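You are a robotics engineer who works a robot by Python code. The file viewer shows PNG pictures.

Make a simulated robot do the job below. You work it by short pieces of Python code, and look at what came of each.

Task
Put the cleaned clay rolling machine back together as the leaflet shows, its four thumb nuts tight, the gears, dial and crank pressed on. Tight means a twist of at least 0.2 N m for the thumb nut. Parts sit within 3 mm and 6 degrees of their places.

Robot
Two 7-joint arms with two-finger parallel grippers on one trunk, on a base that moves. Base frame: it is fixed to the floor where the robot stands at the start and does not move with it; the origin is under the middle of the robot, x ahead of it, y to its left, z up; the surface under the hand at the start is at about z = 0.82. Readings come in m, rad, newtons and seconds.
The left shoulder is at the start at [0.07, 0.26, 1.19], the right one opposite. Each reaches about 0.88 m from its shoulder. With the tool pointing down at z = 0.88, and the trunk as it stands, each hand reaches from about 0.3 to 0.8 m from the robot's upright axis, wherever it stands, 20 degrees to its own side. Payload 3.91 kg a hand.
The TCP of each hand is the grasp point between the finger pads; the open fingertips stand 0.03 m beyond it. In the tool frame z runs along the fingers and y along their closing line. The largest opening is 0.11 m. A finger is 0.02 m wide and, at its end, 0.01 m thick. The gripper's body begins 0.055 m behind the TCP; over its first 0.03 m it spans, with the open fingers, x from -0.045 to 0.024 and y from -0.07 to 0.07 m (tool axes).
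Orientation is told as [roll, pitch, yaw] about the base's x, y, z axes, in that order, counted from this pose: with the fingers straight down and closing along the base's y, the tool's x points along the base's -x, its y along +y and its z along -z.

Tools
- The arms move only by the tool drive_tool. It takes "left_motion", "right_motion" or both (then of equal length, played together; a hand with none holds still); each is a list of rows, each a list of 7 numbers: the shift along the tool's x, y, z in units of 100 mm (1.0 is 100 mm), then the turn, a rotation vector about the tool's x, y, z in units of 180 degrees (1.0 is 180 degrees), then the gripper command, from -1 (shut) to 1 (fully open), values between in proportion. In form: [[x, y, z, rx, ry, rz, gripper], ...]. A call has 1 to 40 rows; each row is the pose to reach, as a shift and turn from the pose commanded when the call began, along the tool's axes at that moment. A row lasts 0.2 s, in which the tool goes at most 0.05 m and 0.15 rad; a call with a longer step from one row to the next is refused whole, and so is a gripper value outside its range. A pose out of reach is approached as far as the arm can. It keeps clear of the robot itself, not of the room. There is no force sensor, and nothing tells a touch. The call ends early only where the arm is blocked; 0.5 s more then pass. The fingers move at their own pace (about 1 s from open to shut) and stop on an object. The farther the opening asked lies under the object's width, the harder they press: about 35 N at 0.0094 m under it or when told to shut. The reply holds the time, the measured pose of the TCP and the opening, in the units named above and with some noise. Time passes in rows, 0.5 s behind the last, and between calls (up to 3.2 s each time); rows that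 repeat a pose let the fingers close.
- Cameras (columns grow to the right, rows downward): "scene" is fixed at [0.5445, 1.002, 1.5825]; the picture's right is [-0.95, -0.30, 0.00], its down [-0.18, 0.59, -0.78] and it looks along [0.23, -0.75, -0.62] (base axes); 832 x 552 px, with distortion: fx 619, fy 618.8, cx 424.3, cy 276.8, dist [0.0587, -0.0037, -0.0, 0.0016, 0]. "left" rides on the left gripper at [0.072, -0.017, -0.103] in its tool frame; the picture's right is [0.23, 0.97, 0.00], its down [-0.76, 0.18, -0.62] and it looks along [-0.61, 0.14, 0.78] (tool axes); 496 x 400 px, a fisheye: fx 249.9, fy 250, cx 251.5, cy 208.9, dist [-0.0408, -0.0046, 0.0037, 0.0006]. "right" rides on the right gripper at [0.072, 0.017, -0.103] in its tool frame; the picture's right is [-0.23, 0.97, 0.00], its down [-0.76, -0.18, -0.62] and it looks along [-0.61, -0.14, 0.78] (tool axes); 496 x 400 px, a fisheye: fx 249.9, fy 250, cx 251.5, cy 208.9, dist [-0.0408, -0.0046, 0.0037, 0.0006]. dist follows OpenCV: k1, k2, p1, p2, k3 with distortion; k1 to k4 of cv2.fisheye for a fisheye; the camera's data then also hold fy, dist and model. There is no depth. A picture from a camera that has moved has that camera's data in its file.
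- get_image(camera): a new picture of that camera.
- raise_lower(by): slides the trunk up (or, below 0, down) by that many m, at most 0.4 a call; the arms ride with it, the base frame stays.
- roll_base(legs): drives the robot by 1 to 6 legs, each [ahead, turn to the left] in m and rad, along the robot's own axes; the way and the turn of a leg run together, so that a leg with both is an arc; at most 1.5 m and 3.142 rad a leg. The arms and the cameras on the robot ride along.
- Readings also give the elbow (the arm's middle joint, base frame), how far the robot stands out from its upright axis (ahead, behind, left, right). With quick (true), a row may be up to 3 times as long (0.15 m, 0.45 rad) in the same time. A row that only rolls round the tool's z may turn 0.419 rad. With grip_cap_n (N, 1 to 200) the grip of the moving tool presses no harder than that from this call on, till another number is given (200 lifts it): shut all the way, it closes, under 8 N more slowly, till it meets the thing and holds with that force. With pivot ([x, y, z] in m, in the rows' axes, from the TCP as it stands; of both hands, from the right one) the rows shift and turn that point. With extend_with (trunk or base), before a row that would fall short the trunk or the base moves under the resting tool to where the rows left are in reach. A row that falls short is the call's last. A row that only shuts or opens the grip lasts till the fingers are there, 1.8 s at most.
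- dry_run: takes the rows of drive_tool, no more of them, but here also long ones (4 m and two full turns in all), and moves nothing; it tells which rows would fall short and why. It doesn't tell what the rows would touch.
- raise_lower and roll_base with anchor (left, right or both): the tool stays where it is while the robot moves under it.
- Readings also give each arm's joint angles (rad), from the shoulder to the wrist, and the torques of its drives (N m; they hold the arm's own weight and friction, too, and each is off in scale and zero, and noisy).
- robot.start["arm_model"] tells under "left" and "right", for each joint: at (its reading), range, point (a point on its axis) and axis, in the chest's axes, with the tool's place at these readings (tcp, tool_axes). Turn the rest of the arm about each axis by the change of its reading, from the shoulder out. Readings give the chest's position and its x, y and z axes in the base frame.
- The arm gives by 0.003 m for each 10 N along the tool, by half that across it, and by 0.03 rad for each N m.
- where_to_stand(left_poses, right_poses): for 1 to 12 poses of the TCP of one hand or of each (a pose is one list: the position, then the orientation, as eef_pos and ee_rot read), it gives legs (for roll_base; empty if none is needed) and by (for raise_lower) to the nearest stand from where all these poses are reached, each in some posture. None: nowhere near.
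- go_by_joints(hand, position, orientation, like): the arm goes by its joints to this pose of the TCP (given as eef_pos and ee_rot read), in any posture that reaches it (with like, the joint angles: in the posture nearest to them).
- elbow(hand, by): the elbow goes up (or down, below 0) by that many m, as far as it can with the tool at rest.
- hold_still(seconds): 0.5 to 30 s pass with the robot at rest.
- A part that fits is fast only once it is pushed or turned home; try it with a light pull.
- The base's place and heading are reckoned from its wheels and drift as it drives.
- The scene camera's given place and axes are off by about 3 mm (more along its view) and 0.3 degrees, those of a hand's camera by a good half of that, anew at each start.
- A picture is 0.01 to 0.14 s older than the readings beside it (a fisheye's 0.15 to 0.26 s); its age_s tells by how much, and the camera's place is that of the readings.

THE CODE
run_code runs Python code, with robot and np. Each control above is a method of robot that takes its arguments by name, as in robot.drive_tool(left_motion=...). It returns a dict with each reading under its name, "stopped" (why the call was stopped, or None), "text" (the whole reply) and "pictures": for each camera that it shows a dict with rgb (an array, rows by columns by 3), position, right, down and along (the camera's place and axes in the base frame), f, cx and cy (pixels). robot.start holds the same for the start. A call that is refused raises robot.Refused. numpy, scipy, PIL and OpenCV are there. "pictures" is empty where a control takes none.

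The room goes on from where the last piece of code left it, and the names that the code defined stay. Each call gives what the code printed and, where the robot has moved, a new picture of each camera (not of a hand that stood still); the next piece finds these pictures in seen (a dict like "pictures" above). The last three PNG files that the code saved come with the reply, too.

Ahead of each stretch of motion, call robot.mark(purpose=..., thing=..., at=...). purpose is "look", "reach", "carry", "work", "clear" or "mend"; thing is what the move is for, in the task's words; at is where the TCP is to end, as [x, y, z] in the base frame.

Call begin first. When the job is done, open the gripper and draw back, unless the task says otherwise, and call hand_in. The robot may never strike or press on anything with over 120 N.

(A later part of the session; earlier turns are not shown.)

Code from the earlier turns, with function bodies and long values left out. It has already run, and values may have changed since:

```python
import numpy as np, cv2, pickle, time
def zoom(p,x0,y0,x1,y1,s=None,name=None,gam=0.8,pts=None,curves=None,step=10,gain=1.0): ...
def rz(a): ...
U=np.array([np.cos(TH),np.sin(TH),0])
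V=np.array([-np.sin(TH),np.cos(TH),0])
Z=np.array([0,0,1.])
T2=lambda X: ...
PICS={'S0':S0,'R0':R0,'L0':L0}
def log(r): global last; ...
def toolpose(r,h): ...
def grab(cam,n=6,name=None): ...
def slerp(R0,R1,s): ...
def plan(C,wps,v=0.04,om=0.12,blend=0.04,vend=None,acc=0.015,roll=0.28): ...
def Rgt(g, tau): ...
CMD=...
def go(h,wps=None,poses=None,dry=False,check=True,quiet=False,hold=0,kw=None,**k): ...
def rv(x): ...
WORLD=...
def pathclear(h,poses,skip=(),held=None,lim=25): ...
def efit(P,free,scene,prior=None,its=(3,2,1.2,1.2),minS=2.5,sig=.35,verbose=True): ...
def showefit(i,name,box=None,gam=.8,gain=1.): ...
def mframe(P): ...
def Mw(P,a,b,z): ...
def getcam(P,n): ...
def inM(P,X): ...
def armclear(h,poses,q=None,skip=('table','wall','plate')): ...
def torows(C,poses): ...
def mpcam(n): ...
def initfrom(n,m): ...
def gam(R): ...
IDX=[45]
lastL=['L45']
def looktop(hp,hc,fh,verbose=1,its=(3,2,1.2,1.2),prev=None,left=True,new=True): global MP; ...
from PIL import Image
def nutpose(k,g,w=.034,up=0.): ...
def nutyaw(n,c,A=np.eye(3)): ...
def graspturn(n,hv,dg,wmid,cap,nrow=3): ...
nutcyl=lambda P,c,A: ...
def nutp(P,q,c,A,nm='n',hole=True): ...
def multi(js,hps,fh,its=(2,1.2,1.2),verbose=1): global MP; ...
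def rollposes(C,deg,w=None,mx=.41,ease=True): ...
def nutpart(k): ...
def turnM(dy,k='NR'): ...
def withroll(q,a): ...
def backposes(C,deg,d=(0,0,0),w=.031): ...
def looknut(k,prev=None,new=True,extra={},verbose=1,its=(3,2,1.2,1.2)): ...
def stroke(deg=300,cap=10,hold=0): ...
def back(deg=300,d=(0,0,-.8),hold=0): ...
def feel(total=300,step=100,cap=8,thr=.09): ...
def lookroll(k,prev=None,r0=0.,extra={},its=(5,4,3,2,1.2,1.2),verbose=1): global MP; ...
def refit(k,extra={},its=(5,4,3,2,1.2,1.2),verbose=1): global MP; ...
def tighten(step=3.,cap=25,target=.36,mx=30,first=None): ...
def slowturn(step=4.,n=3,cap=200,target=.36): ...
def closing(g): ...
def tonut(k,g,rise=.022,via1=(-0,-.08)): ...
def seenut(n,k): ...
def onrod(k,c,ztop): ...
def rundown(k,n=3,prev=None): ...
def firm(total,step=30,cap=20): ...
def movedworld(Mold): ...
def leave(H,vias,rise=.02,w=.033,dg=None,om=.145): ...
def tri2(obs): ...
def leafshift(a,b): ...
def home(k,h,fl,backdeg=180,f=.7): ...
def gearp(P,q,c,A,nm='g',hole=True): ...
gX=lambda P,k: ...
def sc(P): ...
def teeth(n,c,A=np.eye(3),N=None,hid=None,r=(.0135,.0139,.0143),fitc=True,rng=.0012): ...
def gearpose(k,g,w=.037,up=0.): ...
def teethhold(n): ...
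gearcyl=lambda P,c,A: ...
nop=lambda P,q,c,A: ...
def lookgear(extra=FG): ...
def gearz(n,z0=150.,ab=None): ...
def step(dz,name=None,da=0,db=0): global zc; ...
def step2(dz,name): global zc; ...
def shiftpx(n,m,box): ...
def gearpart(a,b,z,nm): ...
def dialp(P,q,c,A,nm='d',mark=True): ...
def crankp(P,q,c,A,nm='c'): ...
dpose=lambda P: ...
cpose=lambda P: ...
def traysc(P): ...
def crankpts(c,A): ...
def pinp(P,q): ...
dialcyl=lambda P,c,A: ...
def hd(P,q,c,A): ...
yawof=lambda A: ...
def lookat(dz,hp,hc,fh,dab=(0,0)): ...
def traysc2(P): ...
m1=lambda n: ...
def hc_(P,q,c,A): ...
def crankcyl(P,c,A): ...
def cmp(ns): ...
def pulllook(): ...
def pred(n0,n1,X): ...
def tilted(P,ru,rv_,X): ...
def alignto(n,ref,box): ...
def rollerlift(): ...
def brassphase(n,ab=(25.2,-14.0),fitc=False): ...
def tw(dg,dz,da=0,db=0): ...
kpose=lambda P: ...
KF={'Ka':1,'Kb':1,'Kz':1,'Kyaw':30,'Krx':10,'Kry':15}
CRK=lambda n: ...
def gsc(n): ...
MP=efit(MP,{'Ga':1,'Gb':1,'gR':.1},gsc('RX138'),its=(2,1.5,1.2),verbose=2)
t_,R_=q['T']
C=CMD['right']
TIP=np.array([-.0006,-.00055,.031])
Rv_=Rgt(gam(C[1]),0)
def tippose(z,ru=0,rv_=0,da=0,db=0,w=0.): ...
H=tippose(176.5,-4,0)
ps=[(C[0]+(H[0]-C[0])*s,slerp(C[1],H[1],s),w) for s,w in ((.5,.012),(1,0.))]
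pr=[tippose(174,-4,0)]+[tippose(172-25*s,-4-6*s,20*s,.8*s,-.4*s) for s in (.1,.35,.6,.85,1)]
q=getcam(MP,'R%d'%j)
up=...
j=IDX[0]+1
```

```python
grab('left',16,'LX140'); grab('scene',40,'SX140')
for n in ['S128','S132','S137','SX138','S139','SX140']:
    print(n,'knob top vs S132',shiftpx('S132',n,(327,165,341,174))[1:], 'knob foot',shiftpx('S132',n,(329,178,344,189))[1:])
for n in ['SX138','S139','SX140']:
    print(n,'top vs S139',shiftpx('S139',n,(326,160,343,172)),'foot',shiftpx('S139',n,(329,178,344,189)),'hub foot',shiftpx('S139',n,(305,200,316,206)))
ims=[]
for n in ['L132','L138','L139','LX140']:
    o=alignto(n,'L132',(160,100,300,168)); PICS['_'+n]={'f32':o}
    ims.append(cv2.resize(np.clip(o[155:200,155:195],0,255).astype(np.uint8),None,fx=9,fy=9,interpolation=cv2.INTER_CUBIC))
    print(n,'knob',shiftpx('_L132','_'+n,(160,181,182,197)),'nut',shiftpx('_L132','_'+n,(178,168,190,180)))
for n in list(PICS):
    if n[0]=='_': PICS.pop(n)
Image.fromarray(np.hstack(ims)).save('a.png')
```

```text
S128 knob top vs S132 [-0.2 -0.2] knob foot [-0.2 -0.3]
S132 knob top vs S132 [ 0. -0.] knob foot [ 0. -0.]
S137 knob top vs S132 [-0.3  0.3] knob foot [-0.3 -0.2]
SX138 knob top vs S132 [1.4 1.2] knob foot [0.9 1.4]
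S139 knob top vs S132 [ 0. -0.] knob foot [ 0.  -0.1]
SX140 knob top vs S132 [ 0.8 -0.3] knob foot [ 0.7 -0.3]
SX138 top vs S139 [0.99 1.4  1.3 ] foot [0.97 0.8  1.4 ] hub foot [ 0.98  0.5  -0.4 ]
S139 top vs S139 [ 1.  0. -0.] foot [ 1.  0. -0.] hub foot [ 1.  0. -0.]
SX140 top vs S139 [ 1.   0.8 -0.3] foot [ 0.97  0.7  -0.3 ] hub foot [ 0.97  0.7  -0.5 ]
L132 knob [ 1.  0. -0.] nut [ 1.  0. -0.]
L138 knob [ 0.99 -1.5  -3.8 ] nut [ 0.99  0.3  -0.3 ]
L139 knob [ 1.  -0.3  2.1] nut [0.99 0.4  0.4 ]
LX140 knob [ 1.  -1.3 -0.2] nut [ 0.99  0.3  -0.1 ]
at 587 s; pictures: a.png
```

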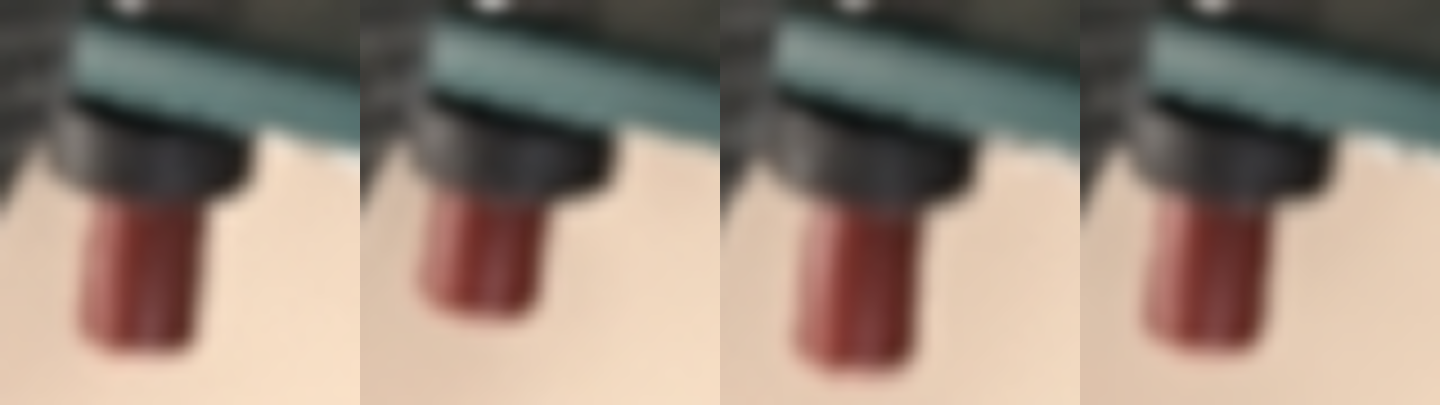

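```python
MP.update(Ea=-24.8,Eb=-.7,Ez=152.6,Eyaw=0.)
epose=lambda P:(Mw(P,P['Ea'],P['Eb'],P['Ez']),mframe(P)[1]@rz(P['Eyaw']*1e-3))
def dsc(P):
    out=[]
    for n in ['R138','R139','R140','S140']:
        q=dict(getcam(P,n))
        if n[0]=='S': q['cx']=q['cx']+P['sdx']; q['cy']=q['cy']+P['sdy']
        out.append((q,dialp(P,q,*epose(P)),lambda nm,X:np.zeros(len(X),bool)))
    return out
MP=efit(MP,{'Ea':1,'Eb':1,'Ez':1,'Eyaw':100},dsc,its=(3,2,1.2,1.2),verbose=1); showefit(2,'a.png',(280,105,360,185),gain=1.2)
print('dial yaw deg',np.degrees(MP['Eyaw']*1e-3),'crank yaw',np.degrees(MP['Kyaw']*1e-3))
WORLD['crankM']=crankpts(*kpose(MP))
C=CMD['right']; m=inM(MP,C[0]); print(np.round(m))
wps=[(Mw(MP,-65,-22,m[2]+3),C[1],.06),(Mw(MP,-170,-150,m[2]+30),C[1],.11)]
psR=plan(C,wps,v=.04,om=.12,blend=[.04])
print(len(psR),pathclear('right',psR),armclear('right',psR))
L=CMD['left']; print(T2(L[0]),T2(L[1][:,2]),L[2])
EL=(L[0]-L[1][:,2]*.07+Z*.02,L[1],.11); n=len(psR); ss=[(1-np.cos(np.pi*(i+1)/n))/2 for i in range(n)]
psL=[(L[0]+(EL[0]-L[0])*s,L[1],.11) for s in ss]
print(pathclear('left',psL,lim=40),armclear('left',psL))
print(robot.dry_run(right_motion=torows(C,psR),left_motion=torows(L,psL))['text'])
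```

```text
Ea=-24.49(0.07) Eb=-0.84(0.10) Ez=152.11(0.17) Eyaw=-15.58(14.98)
dial yaw deg -0.8926437307757937 crank yaw -89.71526917780449
[ 25. -15. 210.]
9 {'rL': (12.5, 'finger', 0), 'crankM': (7.6, 'finger', 0)} {'shelf': (20.2, 1, 0), 'qend': [1.91, 1.11, -1.97, 2.1, -1.42, 0.08, 1.44], 'ikerr': np.float64(0.0)}
[0.7537 0.5206 0.9443] [ 0.9415 -0.2347 -0.2419] 0.11
{'leaflet': (18.9, 'finger', 0)} {'qend': [1.0, -0.15, -2.1, 1.49, 0.83, -0.96, 0.99], 'ikerr': np.float64(0.0001)}
every row is in reach
at 587 s; pictures: scene, a.png
```

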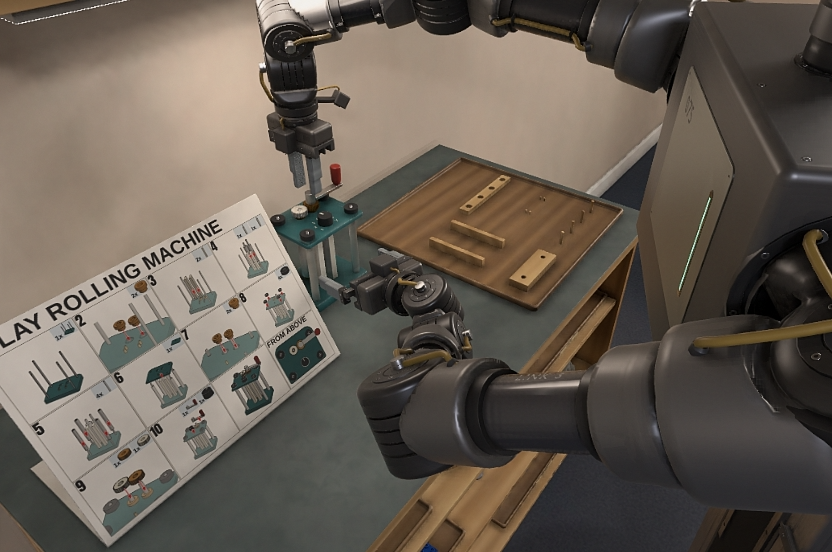

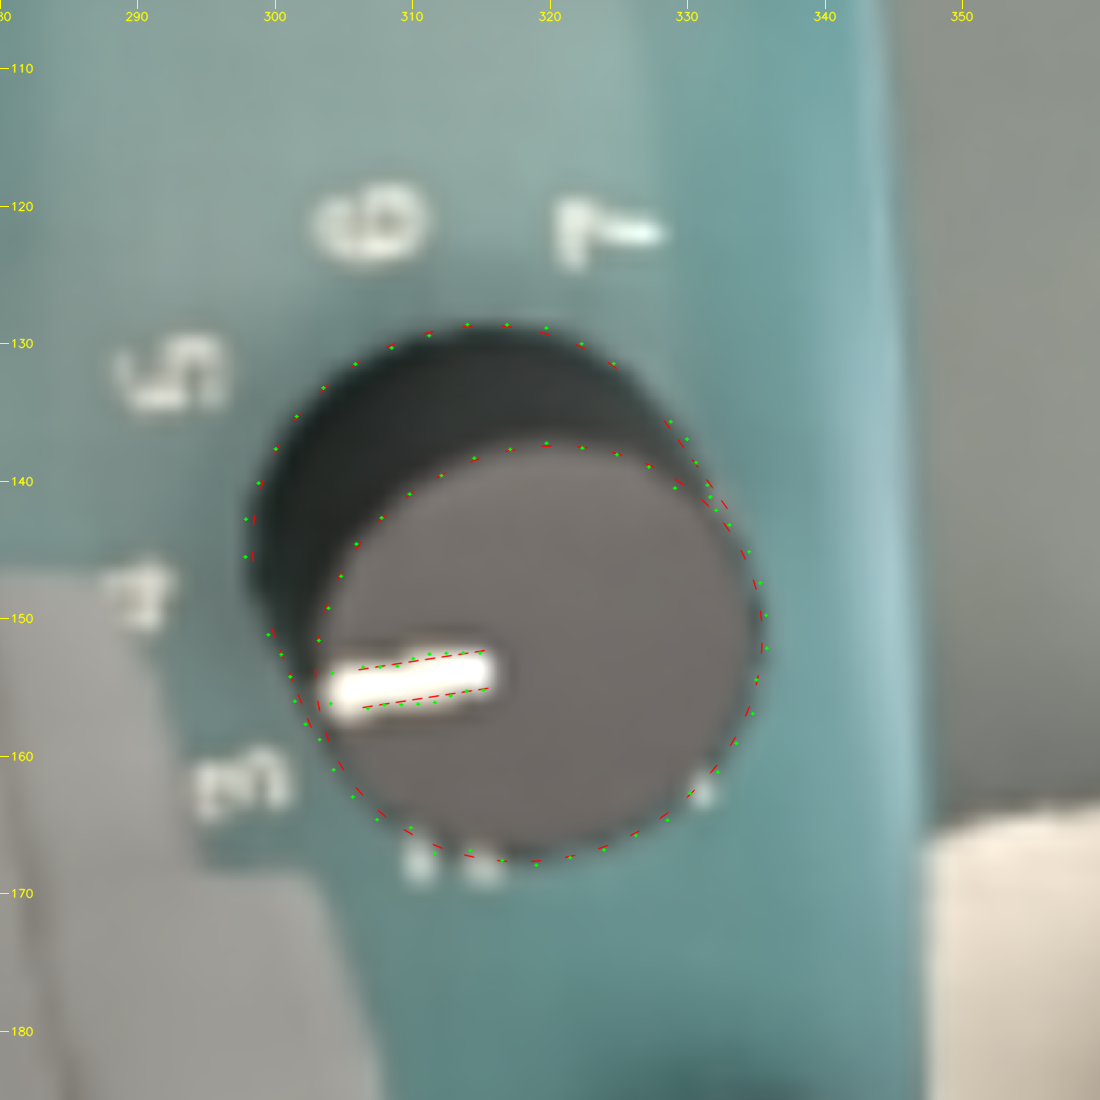

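```python
robot.mark(purpose='clear',thing='clay rolling machine',at=[float(x) for x in psR[-1][0]])
r=log(robot.drive_tool(right_motion=torows(CMD['right'],psR+[psR[-1]]*2),left_motion=torows(CMD['left'],psL+[psL[-1]]*2)))
CMD['right']=psR[-1]; CMD['left']=psL[-1]
print(r['stopped'],r['time'],T2(toolpose(r,'right')[0]),T2(toolpose(r,'left')[0]),r['right_gripper_width'],r['left_gripper_width'])
grab('scene',30,'SF'); grab('left',10,'LF'); grab('right',10,'RF')
zoom(PICS['SF'],250,150,390,320,name='a.png',gain=1.2)
zoom(PICS['LF'],150,20,350,220,name='b.png')
print('knob vs SX140',shiftpx('SX140','SF',(326,160,343,172)))
```

```text
None 589.9 [0.7258 0.3291 1.078 ] [0.6889 0.5329 0.9849] 0.1097 0.11
knob vs SX140 [0.99 0.1  0.1 ]
at 590 s; pictures: scene, right, left, a.png, b.png
```

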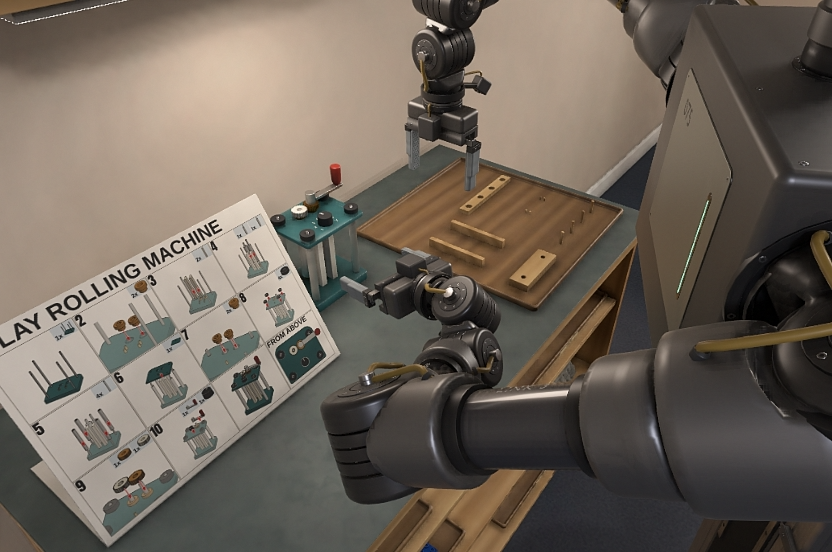

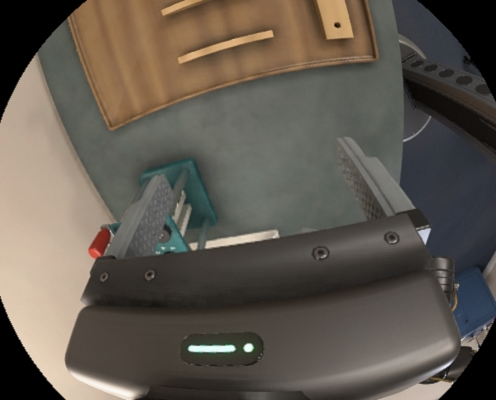

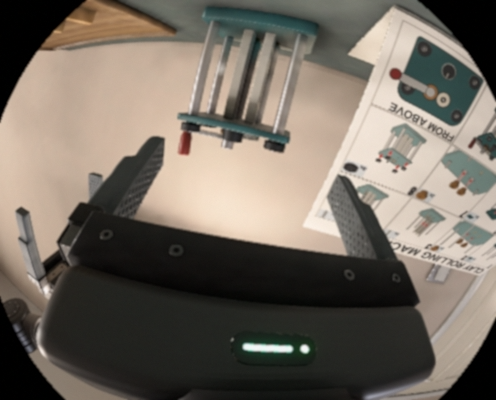

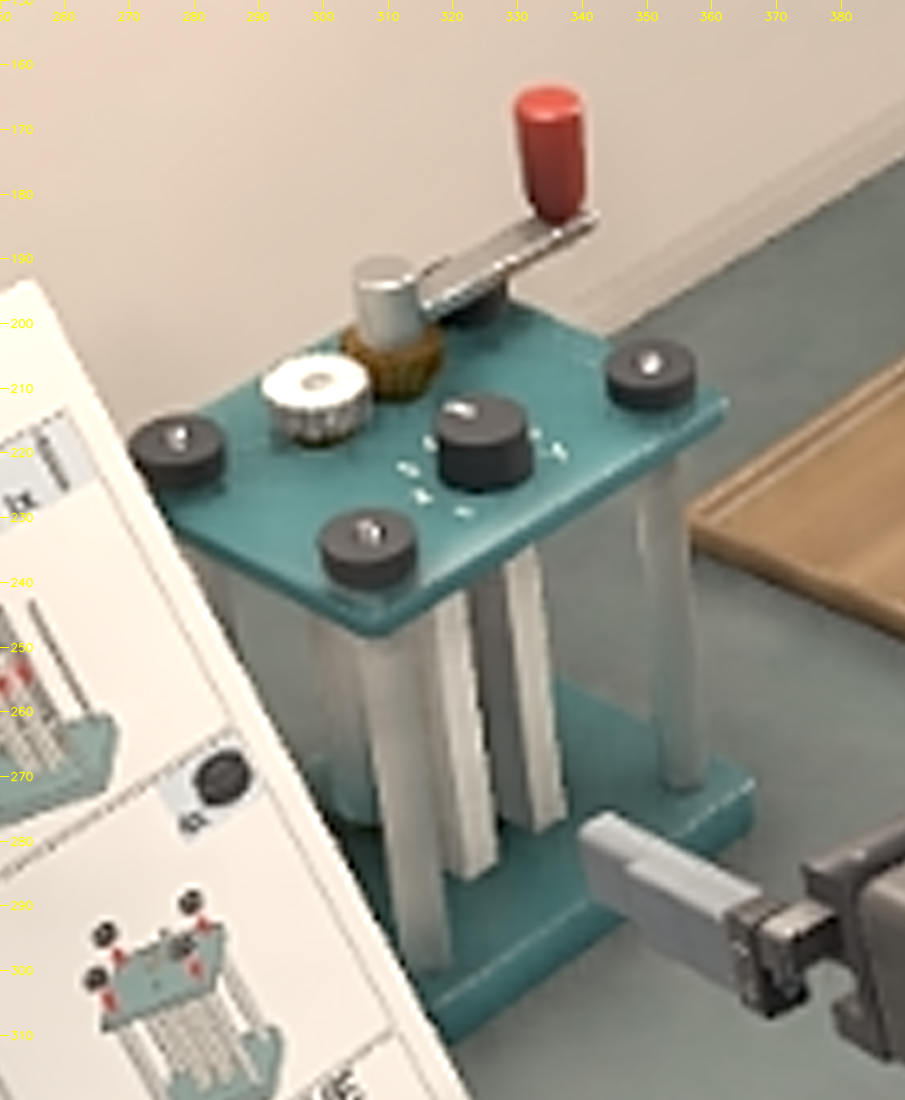

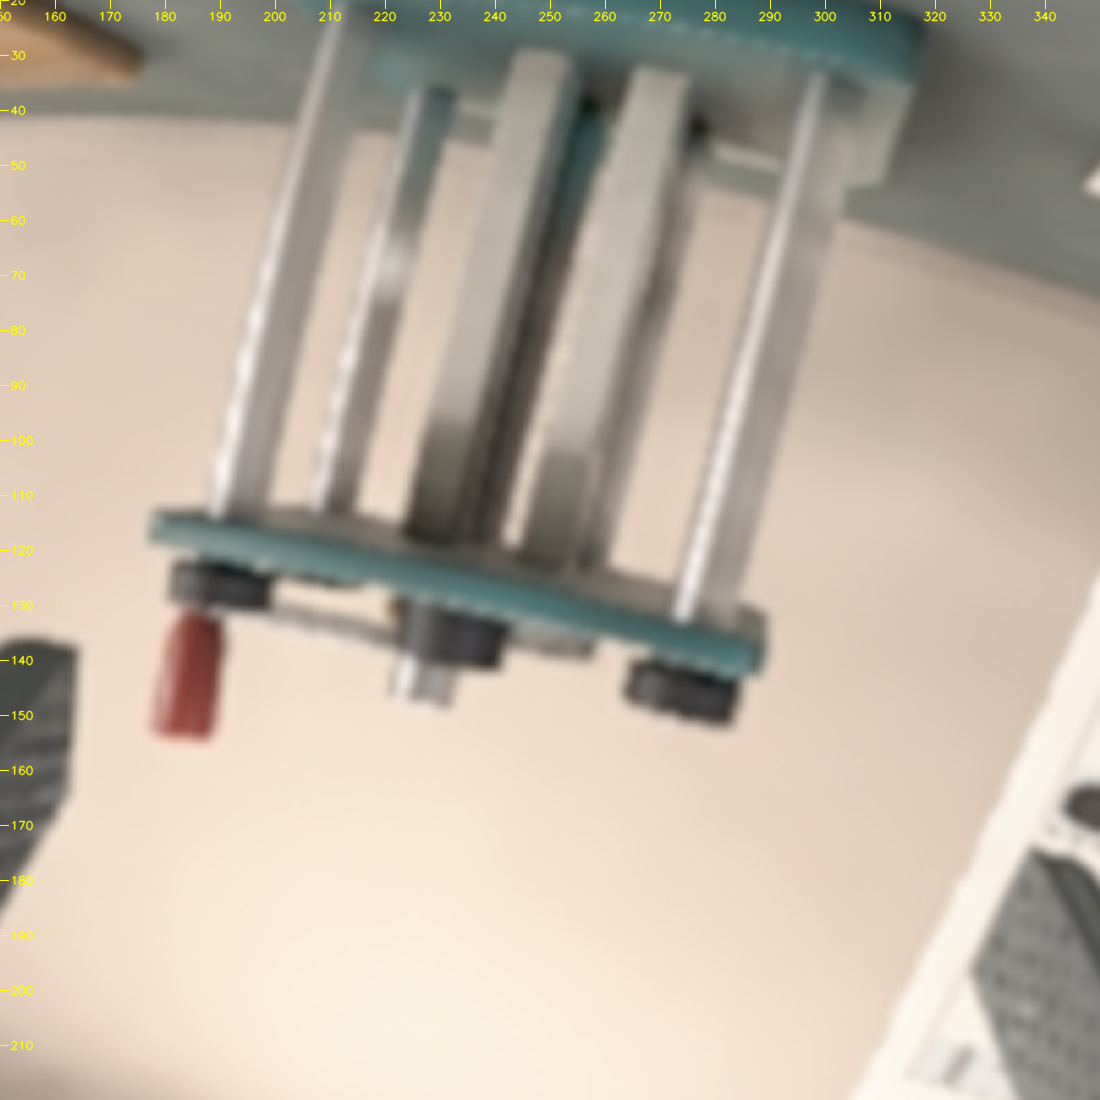

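Request:
hand_in()

```text
Handed in.
```

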